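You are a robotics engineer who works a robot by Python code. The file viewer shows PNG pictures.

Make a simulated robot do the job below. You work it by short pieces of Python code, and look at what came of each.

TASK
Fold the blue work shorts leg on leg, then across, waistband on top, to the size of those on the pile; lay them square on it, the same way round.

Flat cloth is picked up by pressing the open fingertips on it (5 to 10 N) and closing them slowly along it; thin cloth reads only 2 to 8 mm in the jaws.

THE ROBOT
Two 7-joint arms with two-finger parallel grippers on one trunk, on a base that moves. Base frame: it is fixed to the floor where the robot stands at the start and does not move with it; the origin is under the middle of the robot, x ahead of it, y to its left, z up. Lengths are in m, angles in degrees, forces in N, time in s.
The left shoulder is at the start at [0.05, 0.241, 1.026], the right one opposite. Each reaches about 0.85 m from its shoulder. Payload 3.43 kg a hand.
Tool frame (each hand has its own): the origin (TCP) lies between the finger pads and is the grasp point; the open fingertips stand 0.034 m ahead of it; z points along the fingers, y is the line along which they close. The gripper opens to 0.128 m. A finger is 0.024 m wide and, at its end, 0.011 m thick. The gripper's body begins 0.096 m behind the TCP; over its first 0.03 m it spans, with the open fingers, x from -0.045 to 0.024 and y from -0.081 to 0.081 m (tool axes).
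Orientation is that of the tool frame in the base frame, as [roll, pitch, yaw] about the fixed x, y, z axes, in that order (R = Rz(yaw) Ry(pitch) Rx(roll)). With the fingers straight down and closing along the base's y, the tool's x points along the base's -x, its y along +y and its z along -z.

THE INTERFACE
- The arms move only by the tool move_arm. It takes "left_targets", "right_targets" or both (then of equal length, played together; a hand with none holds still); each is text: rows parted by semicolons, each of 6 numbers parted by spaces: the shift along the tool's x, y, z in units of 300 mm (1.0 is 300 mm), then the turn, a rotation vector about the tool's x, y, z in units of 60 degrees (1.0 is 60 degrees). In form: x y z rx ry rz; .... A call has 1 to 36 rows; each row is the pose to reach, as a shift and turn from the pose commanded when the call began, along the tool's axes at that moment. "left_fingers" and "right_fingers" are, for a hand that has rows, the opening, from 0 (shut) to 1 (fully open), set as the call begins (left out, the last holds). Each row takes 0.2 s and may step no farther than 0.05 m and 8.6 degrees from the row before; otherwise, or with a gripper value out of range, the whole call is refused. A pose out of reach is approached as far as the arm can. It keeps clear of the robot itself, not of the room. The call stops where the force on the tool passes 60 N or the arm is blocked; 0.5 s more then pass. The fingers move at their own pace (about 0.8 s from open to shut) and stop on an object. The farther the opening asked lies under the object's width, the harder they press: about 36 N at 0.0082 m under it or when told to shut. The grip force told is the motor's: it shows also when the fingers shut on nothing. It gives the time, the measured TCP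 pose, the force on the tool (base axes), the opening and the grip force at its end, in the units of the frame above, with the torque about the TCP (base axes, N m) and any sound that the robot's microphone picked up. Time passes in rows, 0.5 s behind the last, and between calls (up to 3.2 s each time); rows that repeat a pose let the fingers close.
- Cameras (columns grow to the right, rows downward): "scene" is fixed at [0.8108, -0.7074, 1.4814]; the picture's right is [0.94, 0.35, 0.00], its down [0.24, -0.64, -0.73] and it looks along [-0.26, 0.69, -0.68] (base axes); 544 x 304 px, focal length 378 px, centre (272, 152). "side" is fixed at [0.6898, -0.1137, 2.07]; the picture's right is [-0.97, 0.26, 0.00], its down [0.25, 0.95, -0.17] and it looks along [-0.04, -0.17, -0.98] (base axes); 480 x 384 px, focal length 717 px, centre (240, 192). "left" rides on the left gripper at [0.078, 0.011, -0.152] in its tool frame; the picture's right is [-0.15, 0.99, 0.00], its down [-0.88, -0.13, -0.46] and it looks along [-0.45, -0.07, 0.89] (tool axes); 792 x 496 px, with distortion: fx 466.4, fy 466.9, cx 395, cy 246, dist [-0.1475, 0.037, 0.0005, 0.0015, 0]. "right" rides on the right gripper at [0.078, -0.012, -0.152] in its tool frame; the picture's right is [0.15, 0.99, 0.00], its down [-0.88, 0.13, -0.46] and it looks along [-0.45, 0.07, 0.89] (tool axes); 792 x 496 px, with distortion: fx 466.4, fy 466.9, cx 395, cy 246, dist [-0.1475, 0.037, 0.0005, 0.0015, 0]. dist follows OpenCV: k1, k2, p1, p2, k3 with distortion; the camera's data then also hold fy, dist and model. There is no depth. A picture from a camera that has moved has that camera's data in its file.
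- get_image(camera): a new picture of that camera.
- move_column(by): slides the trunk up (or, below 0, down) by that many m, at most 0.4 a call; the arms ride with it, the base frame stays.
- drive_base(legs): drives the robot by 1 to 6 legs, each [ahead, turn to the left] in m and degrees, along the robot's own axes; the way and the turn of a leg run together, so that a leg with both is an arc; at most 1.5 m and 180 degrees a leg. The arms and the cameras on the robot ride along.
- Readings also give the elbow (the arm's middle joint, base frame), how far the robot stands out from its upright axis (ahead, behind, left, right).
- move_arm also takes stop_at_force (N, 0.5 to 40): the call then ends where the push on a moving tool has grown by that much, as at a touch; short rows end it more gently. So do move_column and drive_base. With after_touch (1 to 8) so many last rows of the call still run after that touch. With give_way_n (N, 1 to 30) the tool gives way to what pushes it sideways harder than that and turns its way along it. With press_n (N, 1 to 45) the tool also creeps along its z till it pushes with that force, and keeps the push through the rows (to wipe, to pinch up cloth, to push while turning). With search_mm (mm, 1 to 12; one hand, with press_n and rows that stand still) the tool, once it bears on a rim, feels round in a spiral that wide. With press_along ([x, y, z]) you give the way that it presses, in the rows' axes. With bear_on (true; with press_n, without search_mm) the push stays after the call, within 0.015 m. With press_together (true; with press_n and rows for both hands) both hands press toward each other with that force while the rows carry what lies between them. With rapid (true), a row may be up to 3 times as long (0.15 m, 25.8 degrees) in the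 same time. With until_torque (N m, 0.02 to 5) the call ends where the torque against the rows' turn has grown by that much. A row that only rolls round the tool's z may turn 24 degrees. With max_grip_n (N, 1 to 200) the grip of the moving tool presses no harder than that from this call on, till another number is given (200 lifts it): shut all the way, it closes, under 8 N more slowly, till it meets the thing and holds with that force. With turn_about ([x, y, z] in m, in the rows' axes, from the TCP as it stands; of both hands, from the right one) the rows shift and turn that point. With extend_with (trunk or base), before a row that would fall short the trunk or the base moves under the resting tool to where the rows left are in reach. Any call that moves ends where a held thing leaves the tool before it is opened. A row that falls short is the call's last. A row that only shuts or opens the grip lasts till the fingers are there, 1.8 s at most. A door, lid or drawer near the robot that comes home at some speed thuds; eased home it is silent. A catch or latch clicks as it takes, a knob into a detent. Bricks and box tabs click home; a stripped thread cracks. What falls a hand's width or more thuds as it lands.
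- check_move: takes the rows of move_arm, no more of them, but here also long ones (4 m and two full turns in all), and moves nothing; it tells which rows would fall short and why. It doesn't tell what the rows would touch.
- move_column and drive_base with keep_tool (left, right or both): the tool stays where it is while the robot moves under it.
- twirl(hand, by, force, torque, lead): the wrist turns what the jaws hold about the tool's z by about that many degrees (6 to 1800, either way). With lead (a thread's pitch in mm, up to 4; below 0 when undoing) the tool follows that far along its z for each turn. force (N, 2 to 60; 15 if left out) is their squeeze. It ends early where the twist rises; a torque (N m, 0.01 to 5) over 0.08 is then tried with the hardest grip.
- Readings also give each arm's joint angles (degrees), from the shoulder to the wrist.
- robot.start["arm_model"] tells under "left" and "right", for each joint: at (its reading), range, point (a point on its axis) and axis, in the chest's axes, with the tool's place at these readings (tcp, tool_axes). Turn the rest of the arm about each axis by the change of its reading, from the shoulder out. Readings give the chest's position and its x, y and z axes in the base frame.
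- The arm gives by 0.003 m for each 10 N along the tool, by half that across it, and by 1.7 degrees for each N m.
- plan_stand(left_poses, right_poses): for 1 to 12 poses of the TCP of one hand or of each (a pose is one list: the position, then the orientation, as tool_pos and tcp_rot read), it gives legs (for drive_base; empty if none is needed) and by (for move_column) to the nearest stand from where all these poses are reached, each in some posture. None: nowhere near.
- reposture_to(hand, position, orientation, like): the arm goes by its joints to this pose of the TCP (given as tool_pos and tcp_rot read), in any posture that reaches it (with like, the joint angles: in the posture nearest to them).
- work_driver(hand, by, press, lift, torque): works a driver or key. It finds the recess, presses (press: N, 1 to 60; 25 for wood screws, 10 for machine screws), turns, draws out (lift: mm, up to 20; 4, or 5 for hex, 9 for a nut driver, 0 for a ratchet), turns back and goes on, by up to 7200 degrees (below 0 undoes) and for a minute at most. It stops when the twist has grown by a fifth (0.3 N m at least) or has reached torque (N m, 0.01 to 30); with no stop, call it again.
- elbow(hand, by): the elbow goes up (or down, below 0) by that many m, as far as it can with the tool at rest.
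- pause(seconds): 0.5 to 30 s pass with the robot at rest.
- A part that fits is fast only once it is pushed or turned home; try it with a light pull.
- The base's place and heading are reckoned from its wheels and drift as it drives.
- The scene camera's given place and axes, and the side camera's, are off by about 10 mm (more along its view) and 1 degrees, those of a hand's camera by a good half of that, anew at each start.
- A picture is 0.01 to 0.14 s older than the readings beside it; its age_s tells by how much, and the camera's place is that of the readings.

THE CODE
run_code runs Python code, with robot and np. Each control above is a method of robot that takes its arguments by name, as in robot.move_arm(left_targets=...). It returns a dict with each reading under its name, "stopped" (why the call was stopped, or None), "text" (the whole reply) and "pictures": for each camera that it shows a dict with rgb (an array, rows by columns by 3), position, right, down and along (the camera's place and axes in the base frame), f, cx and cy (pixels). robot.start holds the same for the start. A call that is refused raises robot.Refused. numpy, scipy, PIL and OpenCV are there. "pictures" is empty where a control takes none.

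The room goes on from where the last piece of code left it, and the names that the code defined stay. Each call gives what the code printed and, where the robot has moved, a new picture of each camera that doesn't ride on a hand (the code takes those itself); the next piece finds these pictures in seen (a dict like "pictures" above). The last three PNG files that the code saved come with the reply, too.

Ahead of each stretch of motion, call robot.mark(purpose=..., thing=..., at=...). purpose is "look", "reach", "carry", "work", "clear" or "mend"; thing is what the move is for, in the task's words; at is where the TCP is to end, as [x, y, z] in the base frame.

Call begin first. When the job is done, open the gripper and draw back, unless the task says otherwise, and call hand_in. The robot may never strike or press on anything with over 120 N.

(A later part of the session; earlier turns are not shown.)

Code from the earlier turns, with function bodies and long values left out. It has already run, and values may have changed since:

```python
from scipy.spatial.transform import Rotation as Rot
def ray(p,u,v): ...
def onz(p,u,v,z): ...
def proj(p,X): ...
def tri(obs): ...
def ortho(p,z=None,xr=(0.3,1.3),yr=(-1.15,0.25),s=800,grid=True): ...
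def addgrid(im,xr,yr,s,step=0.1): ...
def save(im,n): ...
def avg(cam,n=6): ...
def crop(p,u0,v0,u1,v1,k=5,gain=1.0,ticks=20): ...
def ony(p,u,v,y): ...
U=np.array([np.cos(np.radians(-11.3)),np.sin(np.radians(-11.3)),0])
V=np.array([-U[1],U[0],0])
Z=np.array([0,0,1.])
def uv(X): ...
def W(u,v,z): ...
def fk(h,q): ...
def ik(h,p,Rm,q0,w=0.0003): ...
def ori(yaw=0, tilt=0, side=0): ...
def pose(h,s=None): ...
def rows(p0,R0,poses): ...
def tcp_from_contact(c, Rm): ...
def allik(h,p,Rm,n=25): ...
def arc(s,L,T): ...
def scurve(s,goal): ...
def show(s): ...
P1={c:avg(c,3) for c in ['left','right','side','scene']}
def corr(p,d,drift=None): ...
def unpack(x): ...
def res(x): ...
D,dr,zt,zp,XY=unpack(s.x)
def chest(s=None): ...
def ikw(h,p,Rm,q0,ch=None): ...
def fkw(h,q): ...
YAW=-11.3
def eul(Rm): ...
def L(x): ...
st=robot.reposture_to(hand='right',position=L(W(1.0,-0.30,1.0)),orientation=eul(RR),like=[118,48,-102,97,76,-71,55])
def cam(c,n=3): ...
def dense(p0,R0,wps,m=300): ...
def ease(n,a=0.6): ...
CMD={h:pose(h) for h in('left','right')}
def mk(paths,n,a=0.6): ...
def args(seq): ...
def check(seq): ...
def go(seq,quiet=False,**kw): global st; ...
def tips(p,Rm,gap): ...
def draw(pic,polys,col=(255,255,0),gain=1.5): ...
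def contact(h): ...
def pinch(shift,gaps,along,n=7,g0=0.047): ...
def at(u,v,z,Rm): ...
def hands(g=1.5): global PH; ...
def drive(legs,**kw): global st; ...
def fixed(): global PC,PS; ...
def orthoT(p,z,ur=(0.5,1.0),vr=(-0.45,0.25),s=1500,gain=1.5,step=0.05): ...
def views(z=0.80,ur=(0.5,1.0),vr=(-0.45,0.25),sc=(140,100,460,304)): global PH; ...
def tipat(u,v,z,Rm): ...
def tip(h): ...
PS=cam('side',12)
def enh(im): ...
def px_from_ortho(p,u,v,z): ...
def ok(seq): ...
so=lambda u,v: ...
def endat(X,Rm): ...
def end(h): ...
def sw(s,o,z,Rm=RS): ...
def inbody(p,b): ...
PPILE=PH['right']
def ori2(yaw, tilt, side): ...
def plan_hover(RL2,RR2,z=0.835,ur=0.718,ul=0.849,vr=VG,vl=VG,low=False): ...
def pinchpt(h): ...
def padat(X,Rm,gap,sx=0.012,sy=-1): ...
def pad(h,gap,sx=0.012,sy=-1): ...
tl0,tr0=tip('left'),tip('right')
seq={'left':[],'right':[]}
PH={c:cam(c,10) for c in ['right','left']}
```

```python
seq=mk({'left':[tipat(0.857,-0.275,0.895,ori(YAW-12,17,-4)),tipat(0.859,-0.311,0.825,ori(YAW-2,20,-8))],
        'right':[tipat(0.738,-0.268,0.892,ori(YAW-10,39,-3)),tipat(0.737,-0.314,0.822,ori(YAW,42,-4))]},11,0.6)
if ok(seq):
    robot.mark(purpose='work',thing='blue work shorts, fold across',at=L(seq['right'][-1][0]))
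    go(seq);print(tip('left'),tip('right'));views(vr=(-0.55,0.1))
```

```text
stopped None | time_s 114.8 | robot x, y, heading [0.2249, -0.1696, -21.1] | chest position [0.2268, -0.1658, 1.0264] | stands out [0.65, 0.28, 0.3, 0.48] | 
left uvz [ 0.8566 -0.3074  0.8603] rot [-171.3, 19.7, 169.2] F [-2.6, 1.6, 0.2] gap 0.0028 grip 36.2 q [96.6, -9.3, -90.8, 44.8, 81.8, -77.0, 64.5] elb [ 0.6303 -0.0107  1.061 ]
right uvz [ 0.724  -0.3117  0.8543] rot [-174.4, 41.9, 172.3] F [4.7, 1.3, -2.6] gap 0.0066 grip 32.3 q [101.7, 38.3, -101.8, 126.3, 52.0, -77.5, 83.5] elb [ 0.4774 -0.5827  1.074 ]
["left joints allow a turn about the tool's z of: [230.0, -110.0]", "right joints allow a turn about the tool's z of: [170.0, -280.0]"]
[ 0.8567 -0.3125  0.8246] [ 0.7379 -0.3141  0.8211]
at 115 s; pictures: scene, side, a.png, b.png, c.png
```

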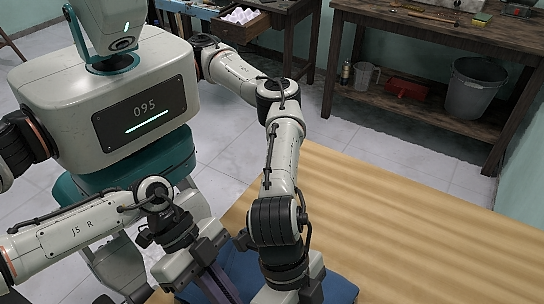

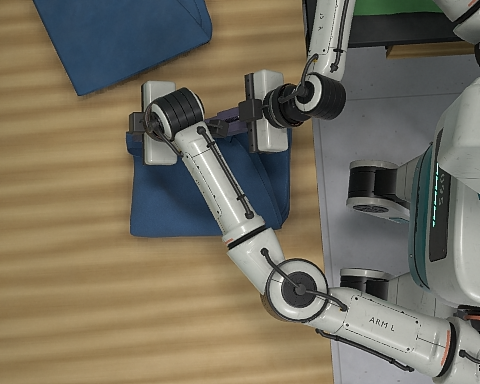

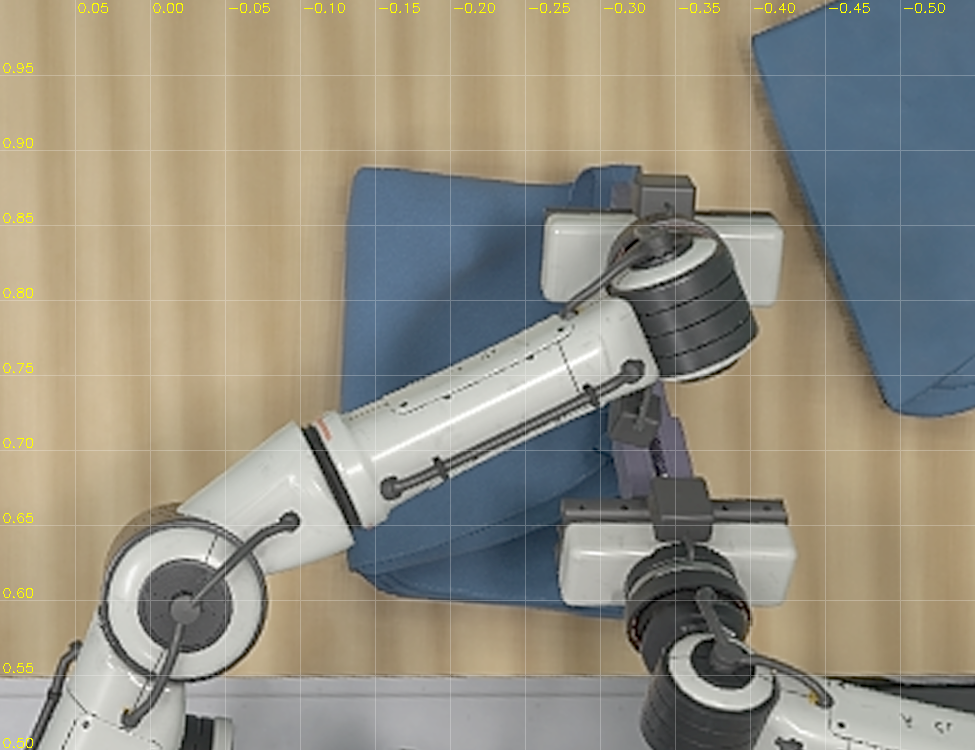

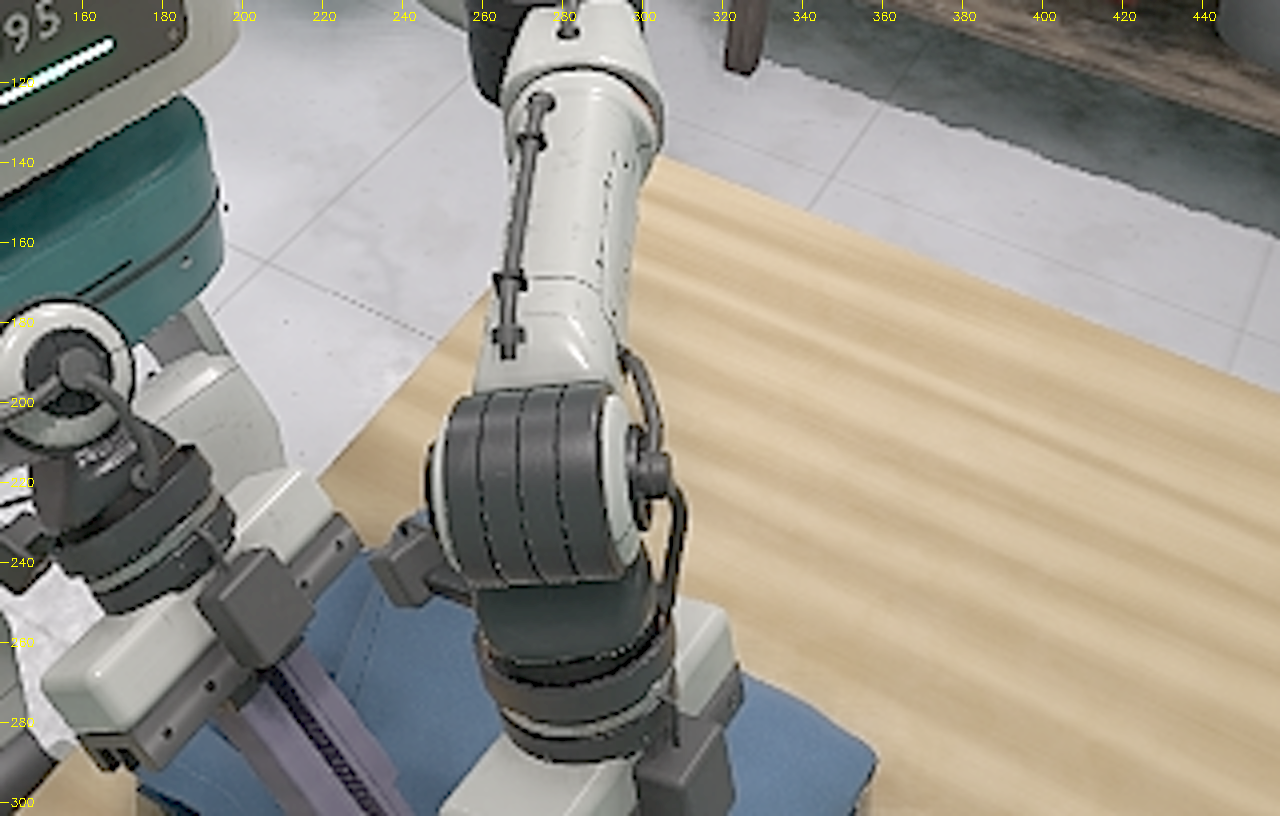

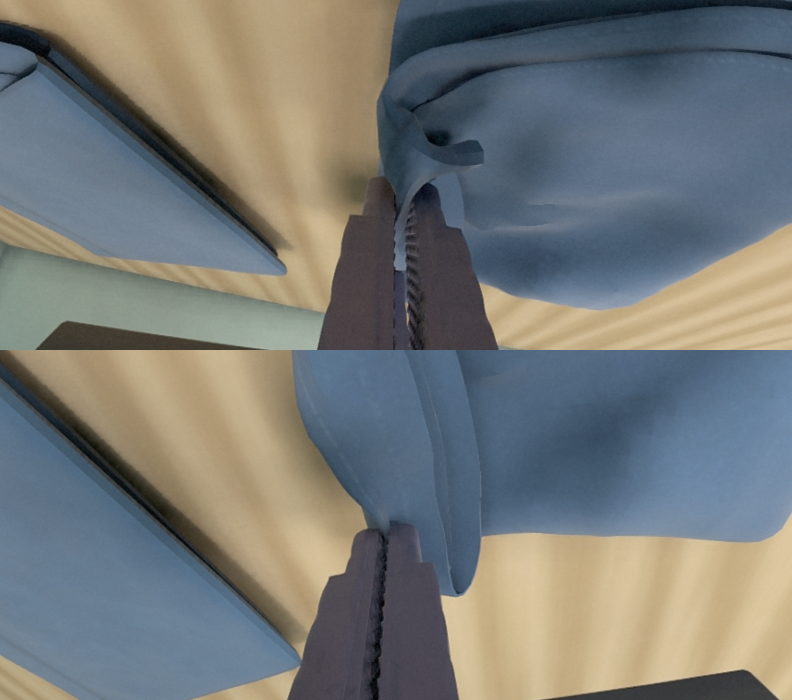

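```python
RL4=ori(YAW,20,-20);RR4=ori(YAW,42,-18)
def opad(u,v,z,Rm,g=0.128): return padat(W(u,v,z),Rm,g,sy=1)
robot.mark(purpose='clear',thing='blue work shorts, waistband',at=L(opad(0.735,-0.245,0.845,RR4)[0]))
s1=mk({'left':[opad(0.855,-0.246,0.846,RL4)],'right':[opad(0.735,-0.246,0.843,RR4)]},5,0.3)
seq={h:[CMD[h]]+s1[h] for h in s1}
if ok(seq):
    go(seq,left_fingers=1,right_fingers=1,max_grip_n=200);print(uv(pad('left',0.128,sy=1)),uv(pad('right',0.128,sy=1)));views(vr=(-0.55,0.1))
```

```text
stopped None | time_s 117.7 | robot x, y, heading [0.2249, -0.1696, -21.1] | chest position [0.2267, -0.166, 1.0254] | stands out [0.66, 0.28, 0.3, 0.42] | 
left uvz [ 0.8543 -0.2944  0.9022] rot [-158.9, 18.9, 175.6] F [1.9, 0.6, -2.6] gap 0.128 grip 0.0 q [98.7, 2.9, -87.5, 61.1, 83.8, -71.5, 73.6] elb [0.6474 0.0519 1.073 ]
right uvz [ 0.7213 -0.2966  0.8941] rot [-156.5, 39.6, -175.7] F [1.6, 1.0, -2.3] gap 0.128 grip 0.1 q [109.4, 26.9, -101.8, 122.9, 59.2, -89.9, 80.4] elb [ 0.5063 -0.5331  1.116 ]
["left joints allow a turn about the tool's z of: [240.0, -100.0]", "right joints allow a turn about the tool's z of: [110.0, -270.0]"]
[ 0.855  -0.2465  0.8465] [ 0.7351 -0.2459  0.8428]
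at 118 s; pictures: scene, side, a.png, b.png, c.png
```

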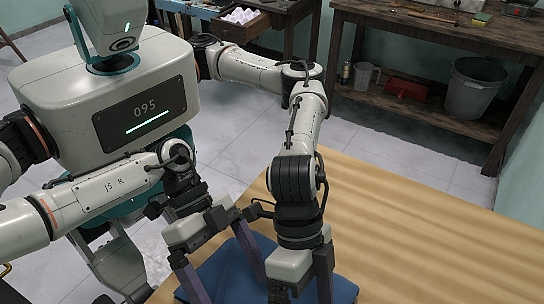

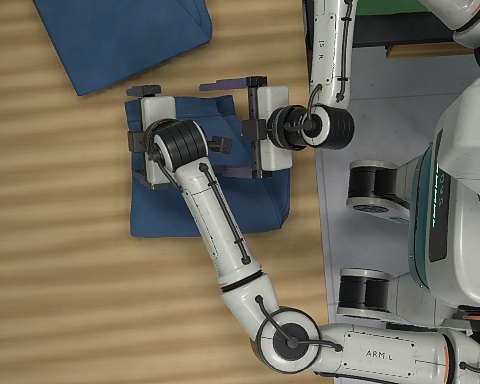

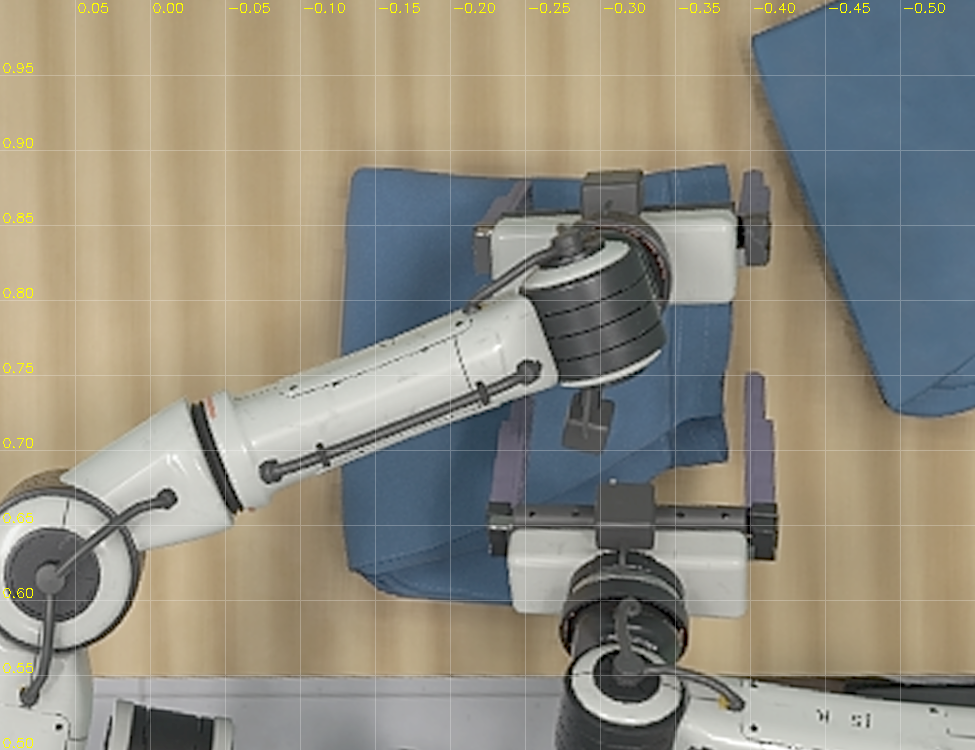

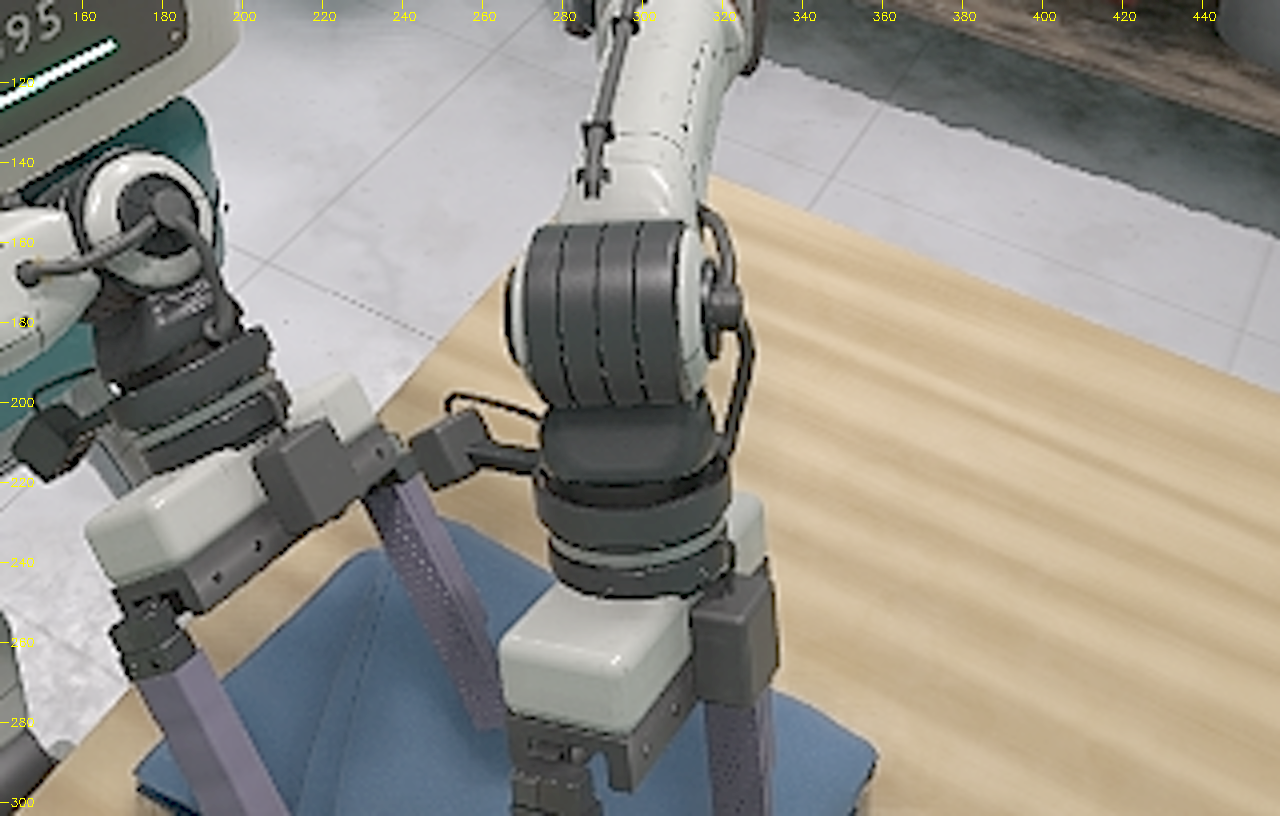

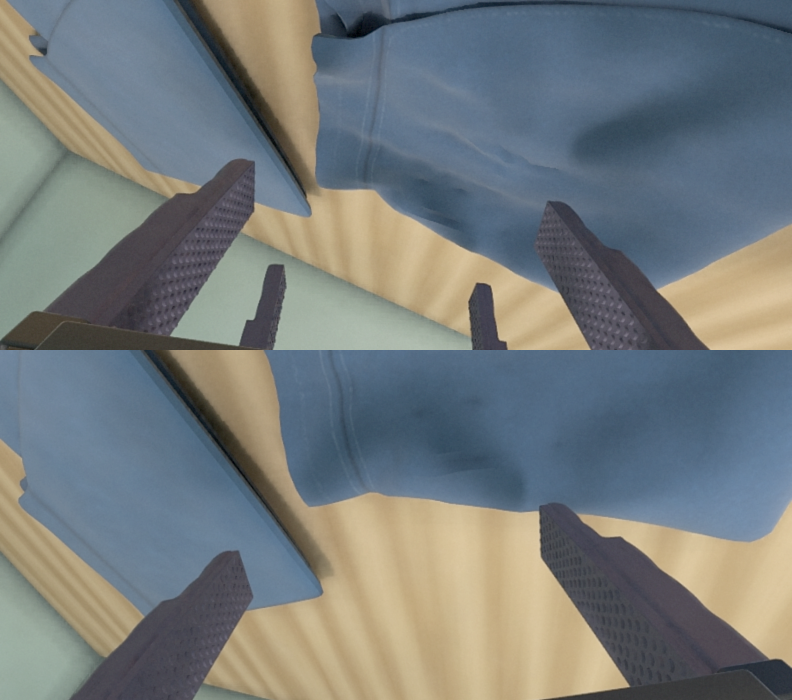

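```python
save(crop(PPILE,40,40,440,340,3,1.6),'a.png');save(crop(PS,20,0,230,110,6,1.6,10),'b.png')
PH={c:cam(c,6) for c in ['right','left']}
save(crop(PH['left'],0,0,400,300,3,1.6),'c.png')
```

```text
at 118 s; pictures: a.png, b.png, c.png
```

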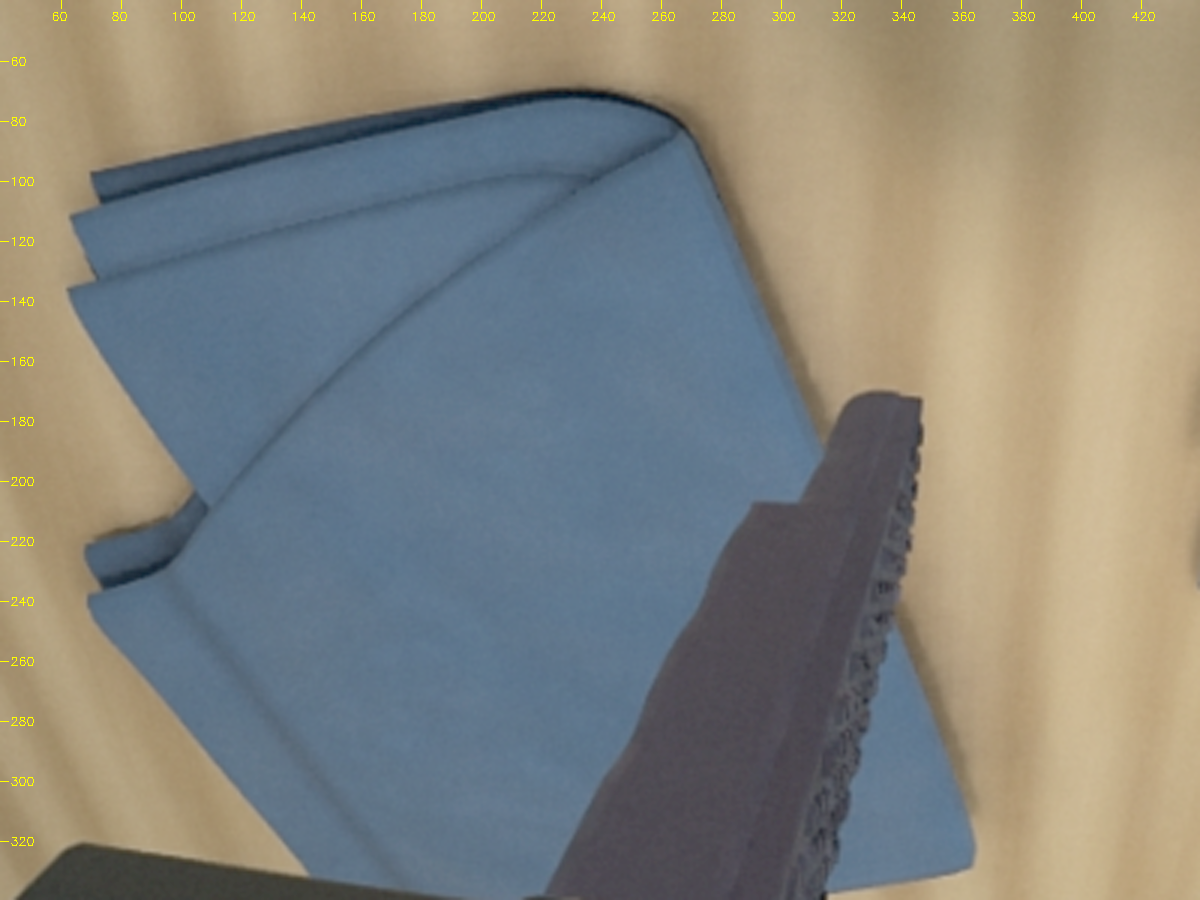

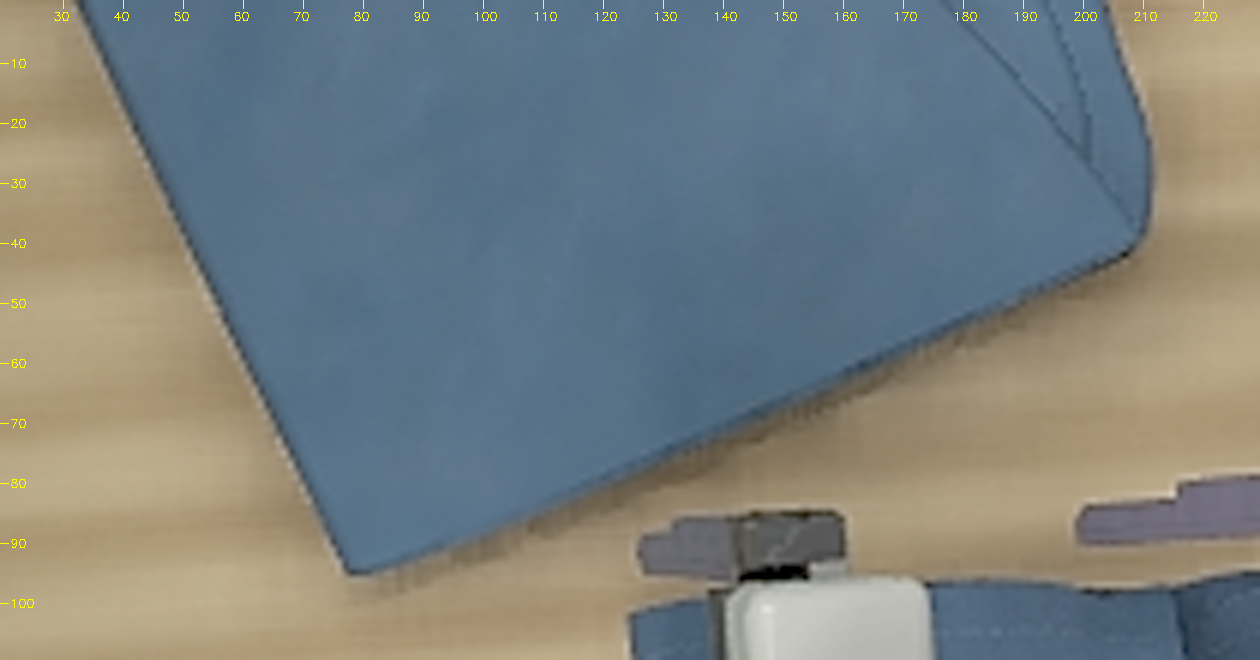

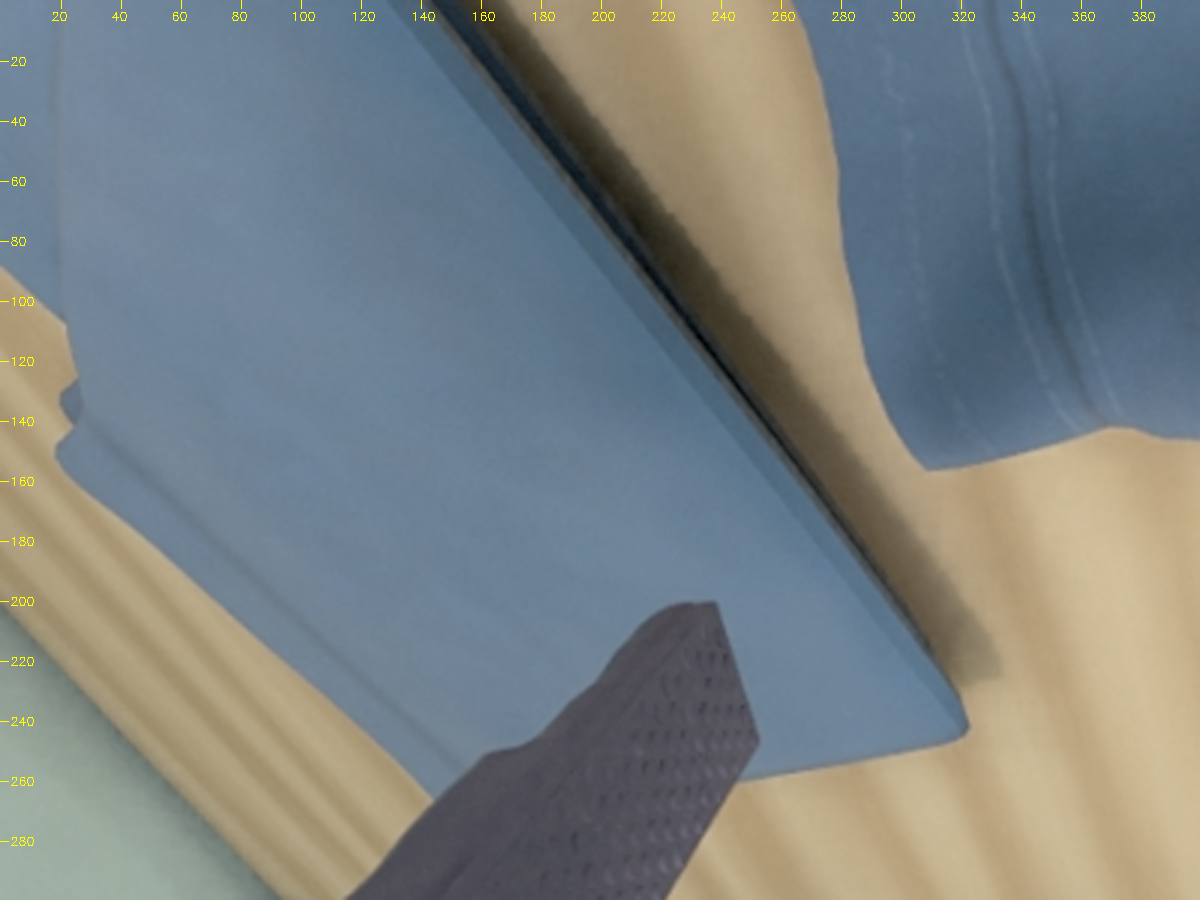

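```python
q1=corr(P1['right'],D['right'],dr);Lc=PH['left'];Rc=PH['right']
PT={}
for n,o in dict(farFold=[(PS,77.5,95.3),(q1,336.5,277.5),(PPILE,364,329),(Lc,322,245),(Rc,310,215)],nearFold=[(PS,209,38.5),(q1,266,15),(PPILE,266,83.5)],junction=[(PS,200.7,26),(q1,238,28),(PPILE,236,99)],
  wbNear=[(q1,58,166),(PPILE,69,238),(Lc,18,149),(Rc,30,57)],hemTop=[(q1,73.5,56.5),(PPILE,62,135.5)],hemBot=[(q1,79,33.5),(PPILE,63,111)],hemLow=[(q1,87,25),(PPILE,70,97)],wbBundleFar=[(Lc,308,156),(PS,124,101.5),(Rc,317,187)]).items():
    X,e=tri(o);PT[n]=X;print(n,uv(X),e)
for z in (0.815,):
    a,b=onz(PS,77.5,95.3,z),onz(PS,32,0,z);c_=onz(PS,207,42,z)
    d1=uv(b-a);d2=uv(c_-a);print(uv(a),np.degrees(np.arctan2(d1[0],-d1[1])),np.degrees(np.arctan2(-d2[1],-d2[0])))
```

```text
farFold [ 0.9747 -0.3998  0.8061] [array([-0.1, -0.3]), array([-0.1, -0.3]), array([-0.6, -1.8]), array([3.8, 0.4]), array([-2.1,  1.6])]
nearFold [ 0.7279 -0.4958  0.8008] [array([0.2, 0.2]), array([1.7, 0.7]), array([-2.4, -0. ])]
junction [ 0.7421 -0.5197  0.8026] [array([0.2, 0.6]), array([1.1, 0.3]), array([-2.8,  0.3])]
wbNear [ 0.9015 -0.7053  0.803 ] [array([1.5, 0.4]), array([0.3, 0.1]), array([1.8, 1. ]), array([-3.6, -1.3])]
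hemTop [ 0.7883 -0.6797  0.8008] [array([0.9, 0.3]), array([-0.9, -0.1])]
hemBot [ 0.7671 -0.6754  0.7967] [array([1. , 0.4]), array([-1. , -0.1])]
hemLow [ 0.7601 -0.676   0.7824] [array([0.9, 0.4]), array([-1. , -0.1])]
wbBundleFar [ 0.8876 -0.3824  0.8118] [array([4. , 2.2]), array([ 0.7, -1.1]), array([-0. , -0.4])]
[ 0.9727 -0.3962  0.815 ] 22.998711709392982 19.972699123866054
at 118 s; pictures: none, as the robot has not moved
```

```python
G=0.06
RL5=ori(YAW,10,-10.5);RR5=ori(YAW,24,-10.5)
XL=W(0.847,-0.178,0);XR=W(0.650,-0.174,0)
seq=mk({'left':[padat(W(0.85,-0.24,0.885),ori(YAW,13,-14),G),padat(XL+0.862*Z,RL5,G)],'right':[padat(W(0.68,-0.24,0.885),ori(YAW,30,-13),G),padat(XR+0.862*Z,RR5,G)]},9,0.6)
if ok(seq):
    robot.mark(purpose='reach',thing='blue work shorts, fold edge',at=L(padat(XR+0.792*Z,RR5,G)[0]))
    go(seq,left_fingers=G/0.128,right_fingers=G/0.128);views(vr=(-0.55,0.1))
    save(np.vstack([draw(PH['right'],tips(padat(XR+0.795*Z,RR5,G)[0],RR5,G))[:350],draw(PH['left'],tips(padat(XL+0.795*Z,RL5,G)[0],RL5,G))[:350]]),'c.png')
```

```text
stopped None | time_s 119.8 | robot x, y, heading [0.2249, -0.1696, -21.1] | chest position [0.2267, -0.1657, 1.0261] | stands out [0.62, 0.28, 0.4, 0.29] | 
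left uvz [ 0.8526 -0.1419  0.8919] rot [-169.0, 9.8, 170.4] F [0.3, -1.3, -0.2] gap 0.0596 grip 0.1 q [99.3, 21.2, -87.6, 71.3, 93.0, -84.0, 61.5] elb [0.65   0.1513 1.075 ]
right uvz [ 0.6465 -0.138   0.8914] rot [-168.4, 23.7, 173.3] F [0.6, 0.4, -0.6] gap 0.0598 grip 0.1 q [107.8, 0.4, -89.8, 105.9, 83.8, -97.5, 91.9] elb [ 0.5559 -0.3988  1.121 ]
["left joints allow a turn about the tool's z of: [230.0, -110.0]", "right joints allow a turn about the tool's z of: [80.0, -260.0]"]
at 120 s; pictures: scene, side, a.png, b.png, c.png
```

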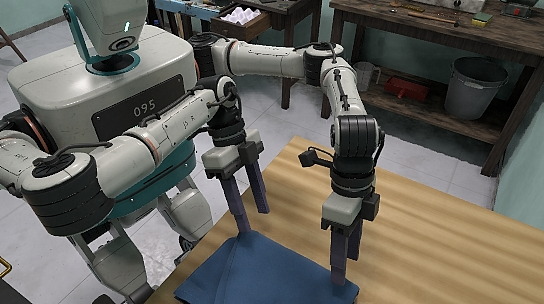

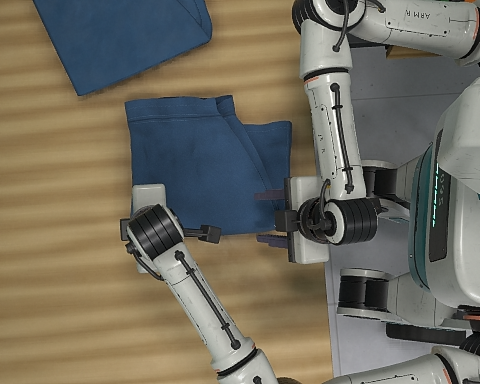

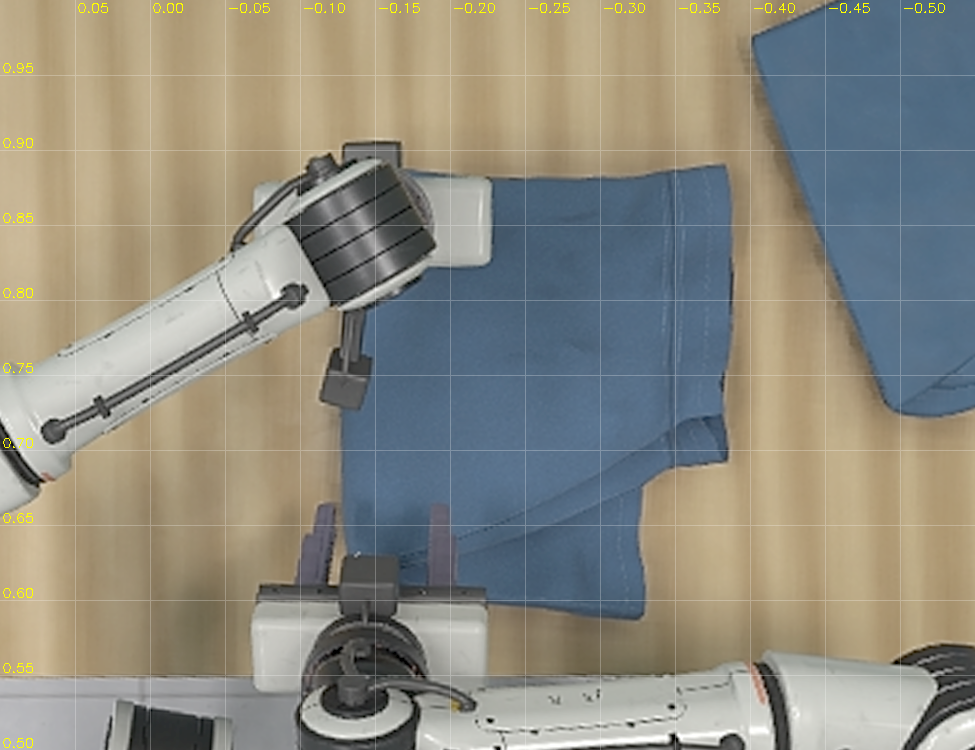

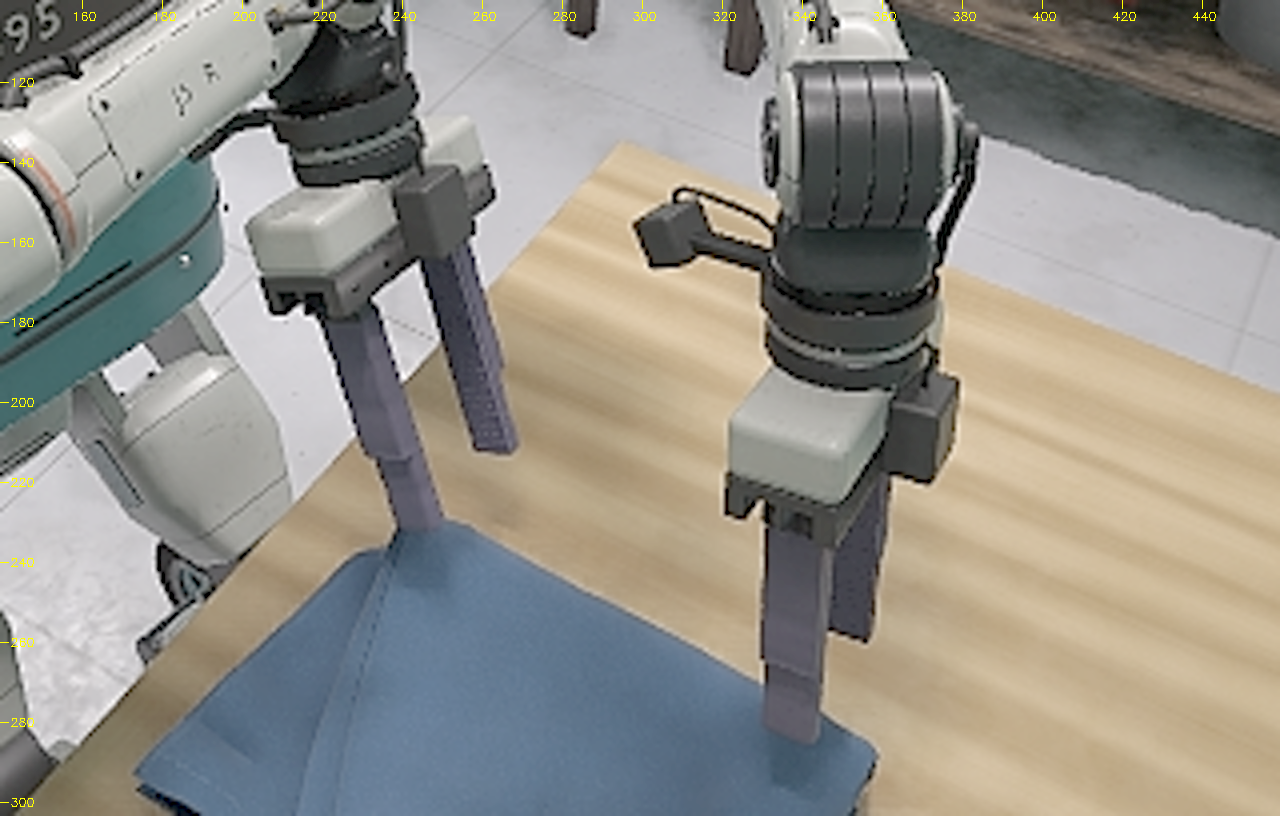

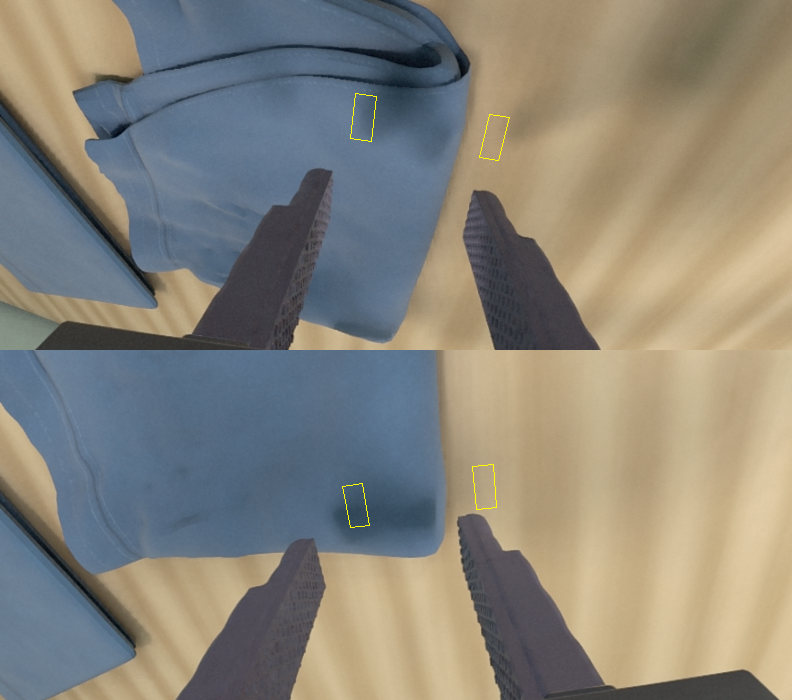

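```python
al=(RL5.T@(-Z)+RR5.T@(-Z));al=L(al/np.linalg.norm(al))
XL=W(0.848,-0.179,0);XR=W(0.651,-0.175,0)
seq={'left':[padat(XL+z*Z,RL5,G) for z in (0.845,0.822,0.808)+(0.803,)*6],'right':[padat(XR+z*Z,RR5,G) for z in (0.845,0.822,0.808)+(0.803,)*6]}
# the rows bring the fingers nearly to touch; the press does the rest
s_a={h:seq[h][:3] for h in seq};go(s_a,quiet=True);print(st['stopped'])
s_b={h:[CMD[h]]*7 for h in seq}
go(s_b,press_n=8,press_along=al)
X0={h:pad(h,G) for h in CMD};print({h:uv(x) for h,x in X0.items()},{h:uv(pad(h,G,sy=1)) for h in CMD})
PH={c:cam(c,3) for c in ['right','left']}
save(np.vstack([draw(PH['right'],[])[:350],draw(PH['left'],[])[:350]]),'c.png')
```

```text
None
stopped None | time_s 122.4 | robot x, y, heading [0.2249, -0.1696, -21.1] | chest position [0.2256, -0.1657, 1.0264] | stands out [0.62, 0.28, 0.4, 0.29] | 
left uvz [ 0.8514 -0.1428  0.8223] rot [-169.2, 10.0, 170.4] F [0.2, 0.4, 8.1] gap 0.0596 grip 0.0 q [92.5, 22.2, -89.7, 74.2, 87.8, -77.8, 63.3] elb [0.6531 0.156  1.039 ]
right uvz [ 0.6496 -0.1388  0.822 ] rot [-168.6, 24.1, 173.3] F [-0.1, -0.9, 8.9] gap 0.0592 grip 0.1 q [101.7, -0.5, -97.8, 107.4, 75.8, -92.1, 95.8] elb [ 0.5653 -0.3949  1.086 ]
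["left joints allow a turn about the tool's z of: [230.0, -110.0]", "right joints allow a turn about the tool's z of: [80.0, -270.0]"]
{'left': array([ 0.8455, -0.1789,  0.7929]), 'right': array([ 0.6527, -0.1748,  0.7921])} {'left': array([ 0.8457, -0.1199,  0.7818]), 'right': array([ 0.6528, -0.1158,  0.7813])}
at 124 s; pictures: scene, side, c.png
```

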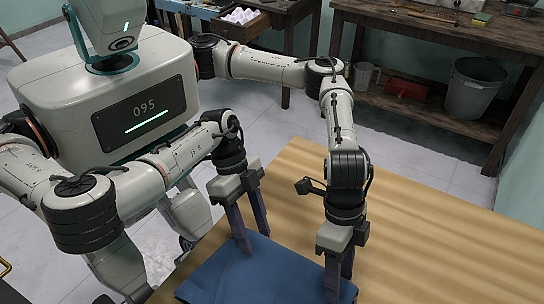

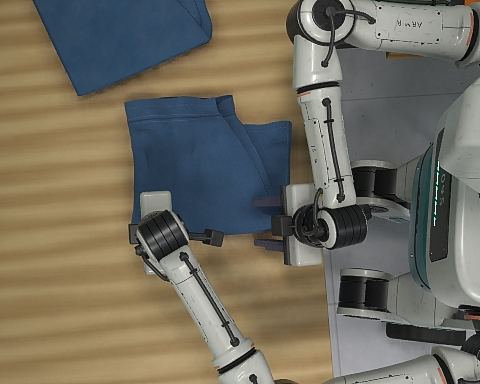

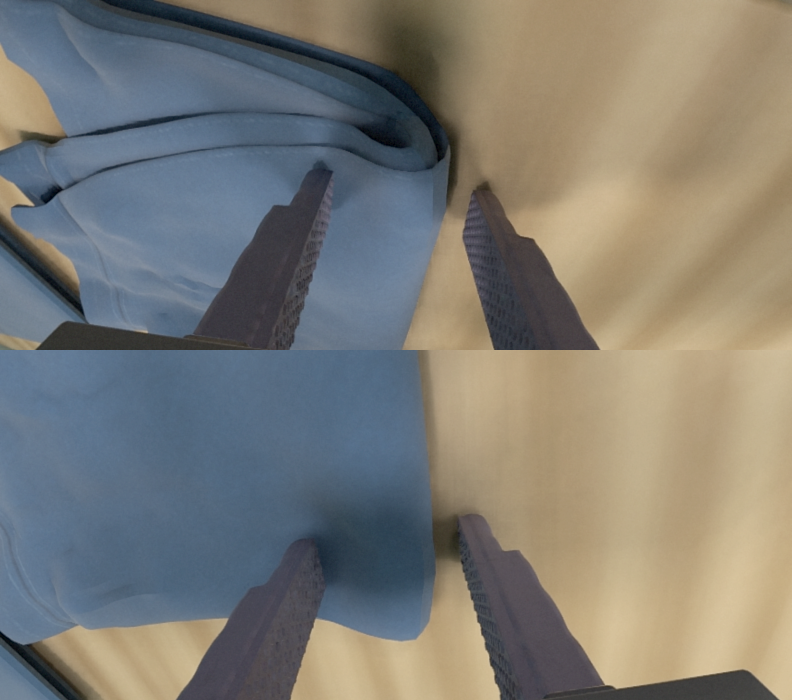

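```python
robot.mark(purpose='work',thing='blue work shorts, fold edge',at=L(pose('right')[0]-0.02*V))
seq={}
for h in CMD:
    Rn=pose(h)[1];seq[h]=[]
    for g,ph in ((0.056,0.2),(0.047,1.3),(0.038,3),(0.029,5.5),(0.022,8),(0.019,9),(0.019,9),(0.019,9),(0.019,9)):
        seq[h].append(padat(X0[h],Rot.from_rotvec(-U*np.radians(ph)).as_matrix()@Rn,g))
if ok(seq):
    go(seq,press_n=8,press_along=al,right_fingers=0,left_fingers=0,max_grip_n=34)
    print({h:uv(pad(h,st[h+'_finger_gap'])) for h in CMD});views(vr=(-0.55,0.1))
```

```text
stopped None | time_s 126.1 | robot x, y, heading [0.2249, -0.1696, -21.1] | chest position [0.2258, -0.1653, 1.0261] | stands out [0.62, 0.28, 0.42, 0.3] | 
left uvz [ 0.8505 -0.1583  0.8199] rot [-159.9, 9.6, 172.1] F [0.5, 5.8, 7.1] gap 0.011 grip 33.5 q [89.0, 25.6, -86.2, 77.3, 88.6, -71.0, 63.4] elb [0.6505 0.1738 1.022 ]
right uvz [ 0.6511 -0.1529  0.8198] rot [-159.0, 22.9, 177.4] F [2.4, 5.3, 6.3] gap 0.0118 grip 36.2 q [102.9, -4.2, -100.4, 104.3, 77.5, -97.1, 93.0] elb [ 0.5655 -0.3755  1.091 ]
["left joints allow a turn about the tool's z of: [230.0, -110.0]", "right joints allow a turn about the tool's z of: [80.0, -260.0]"]
{'left': array([ 0.8447, -0.1755,  0.7883]), 'right': array([ 0.6542, -0.1703,  0.7878])}
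at 126 s; pictures: scene, side, a.png, b.png, c.png
```

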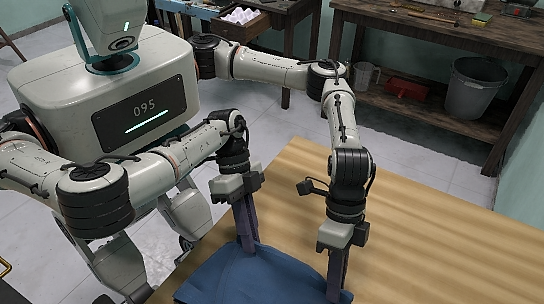

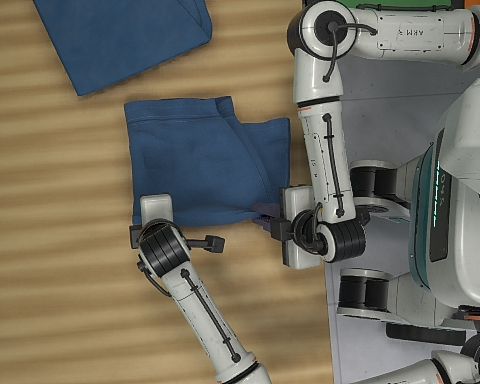

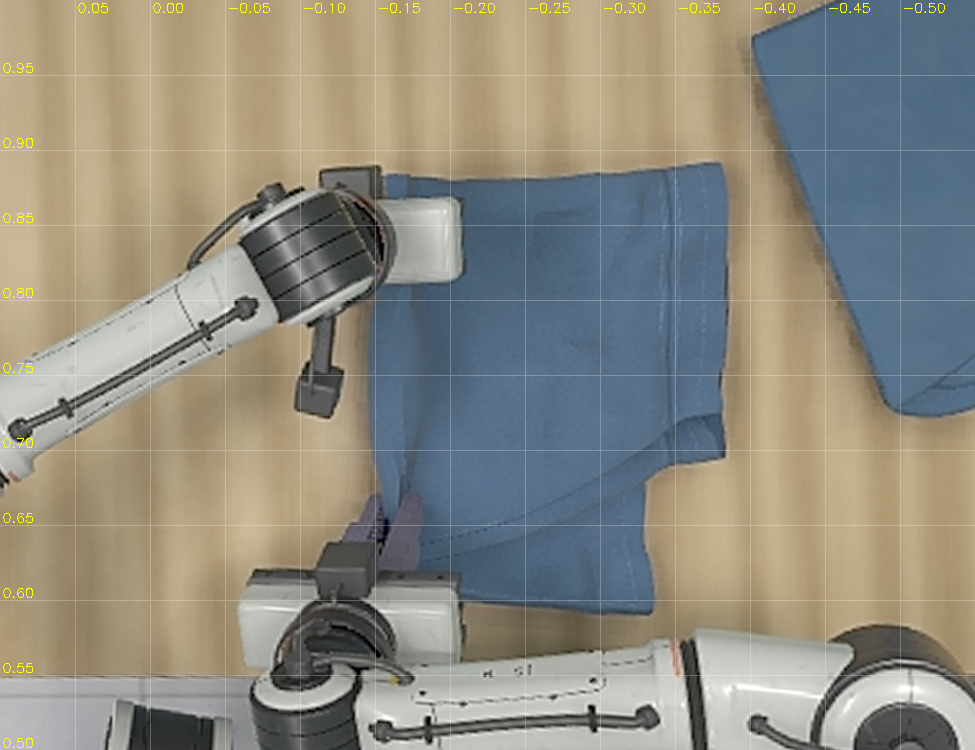

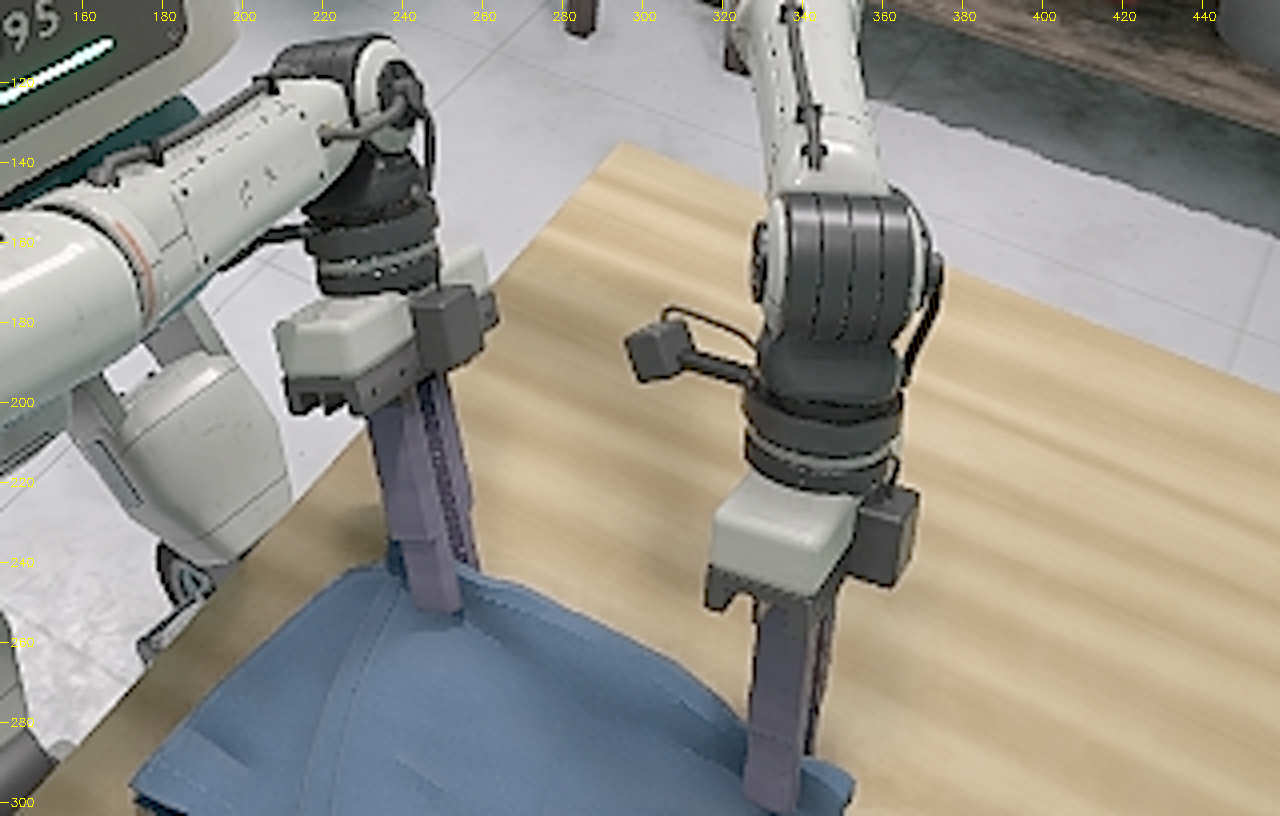

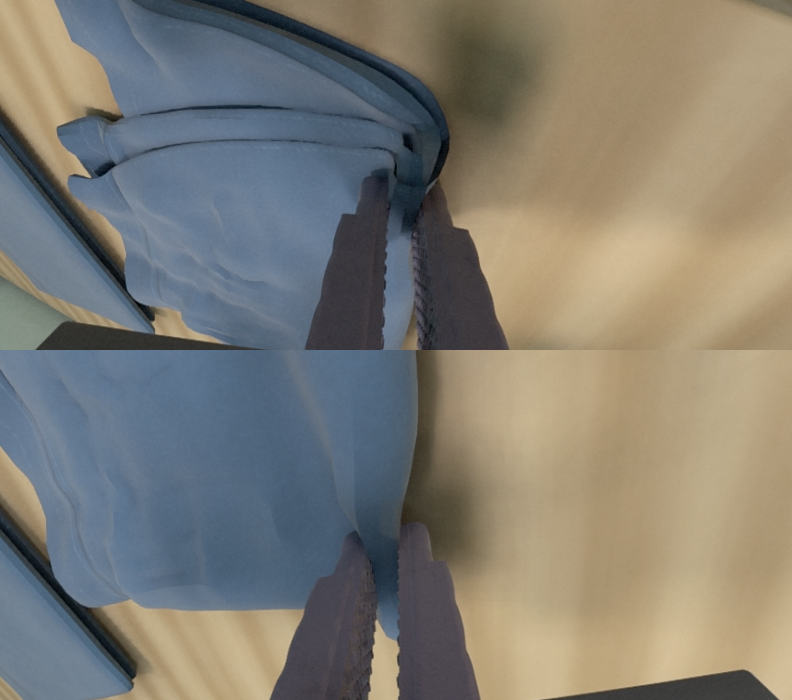

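```python
GH=0.0115
XB={h:pad(h,GH) for h in CMD};print({h:uv(x) for h,x in XB.items()})
TL={'left':10,'right':24}
seq={h:[] for h in CMD}
for s in ease(13,0.8):
    for h in CMD:
        X=XB[h]+W(0.03*s*s+(0.002 if h=='left' else -0.002)*min(1,4*s),-0.085*s**1.5,0.275*s)
        seq[h].append(padat(X,ori(YAW,TL[h]+4*s,-20-22*s),GH))
if ok(seq):
    robot.mark(purpose='carry',thing='blue work shorts',at=L(seq['right'][-1][0]))
    go(seq,max_grip_n=200);print({h:uv(pad(h,GH)) for h in CMD});views(vr=(-0.55,0.1))
```

```text
{'left': array([ 0.8447, -0.1758,  0.7884]), 'right': array([ 0.6542, -0.1702,  0.7878])}
stopped None | time_s 129.0 | robot x, y, heading [0.2249, -0.1696, -21.1] | chest position [0.2268, -0.166, 1.0257] | stands out [0.66, 0.28, 0.37, 0.3] | 
left uvz [ 0.8805 -0.2346  1.0797] rot [-137.7, 10.0, 178.1] F [-1.4, 3.5, -4.7] gap 0.0096 grip 27.9 q [105.5, 13.8, -70.4, 53.3, 101.2, -76.1, 59.0] elb [0.6441 0.1144 1.114 ]
right uvz [ 0.678  -0.2286  1.081 ] rot [-134.4, 19.8, -172.0] F [4.0, 0.9, -4.4] gap 0.0108 grip 32.3 q [146.8, -3.8, -107.7, 88.7, 106.3, -102.7, 54.9] elb [ 0.4402 -0.3556  1.28  ]
["left joints allow a turn about the tool's z of: [230.0, -110.0]", "right joints allow a turn about the tool's z of: [110.0, -230.0]"]
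{'left': array([ 0.877 , -0.2627,  1.0567]), 'right': array([ 0.683 , -0.2568,  1.0584])}
at 132 s; pictures: scene, side, a.png, b.png, c.png
```

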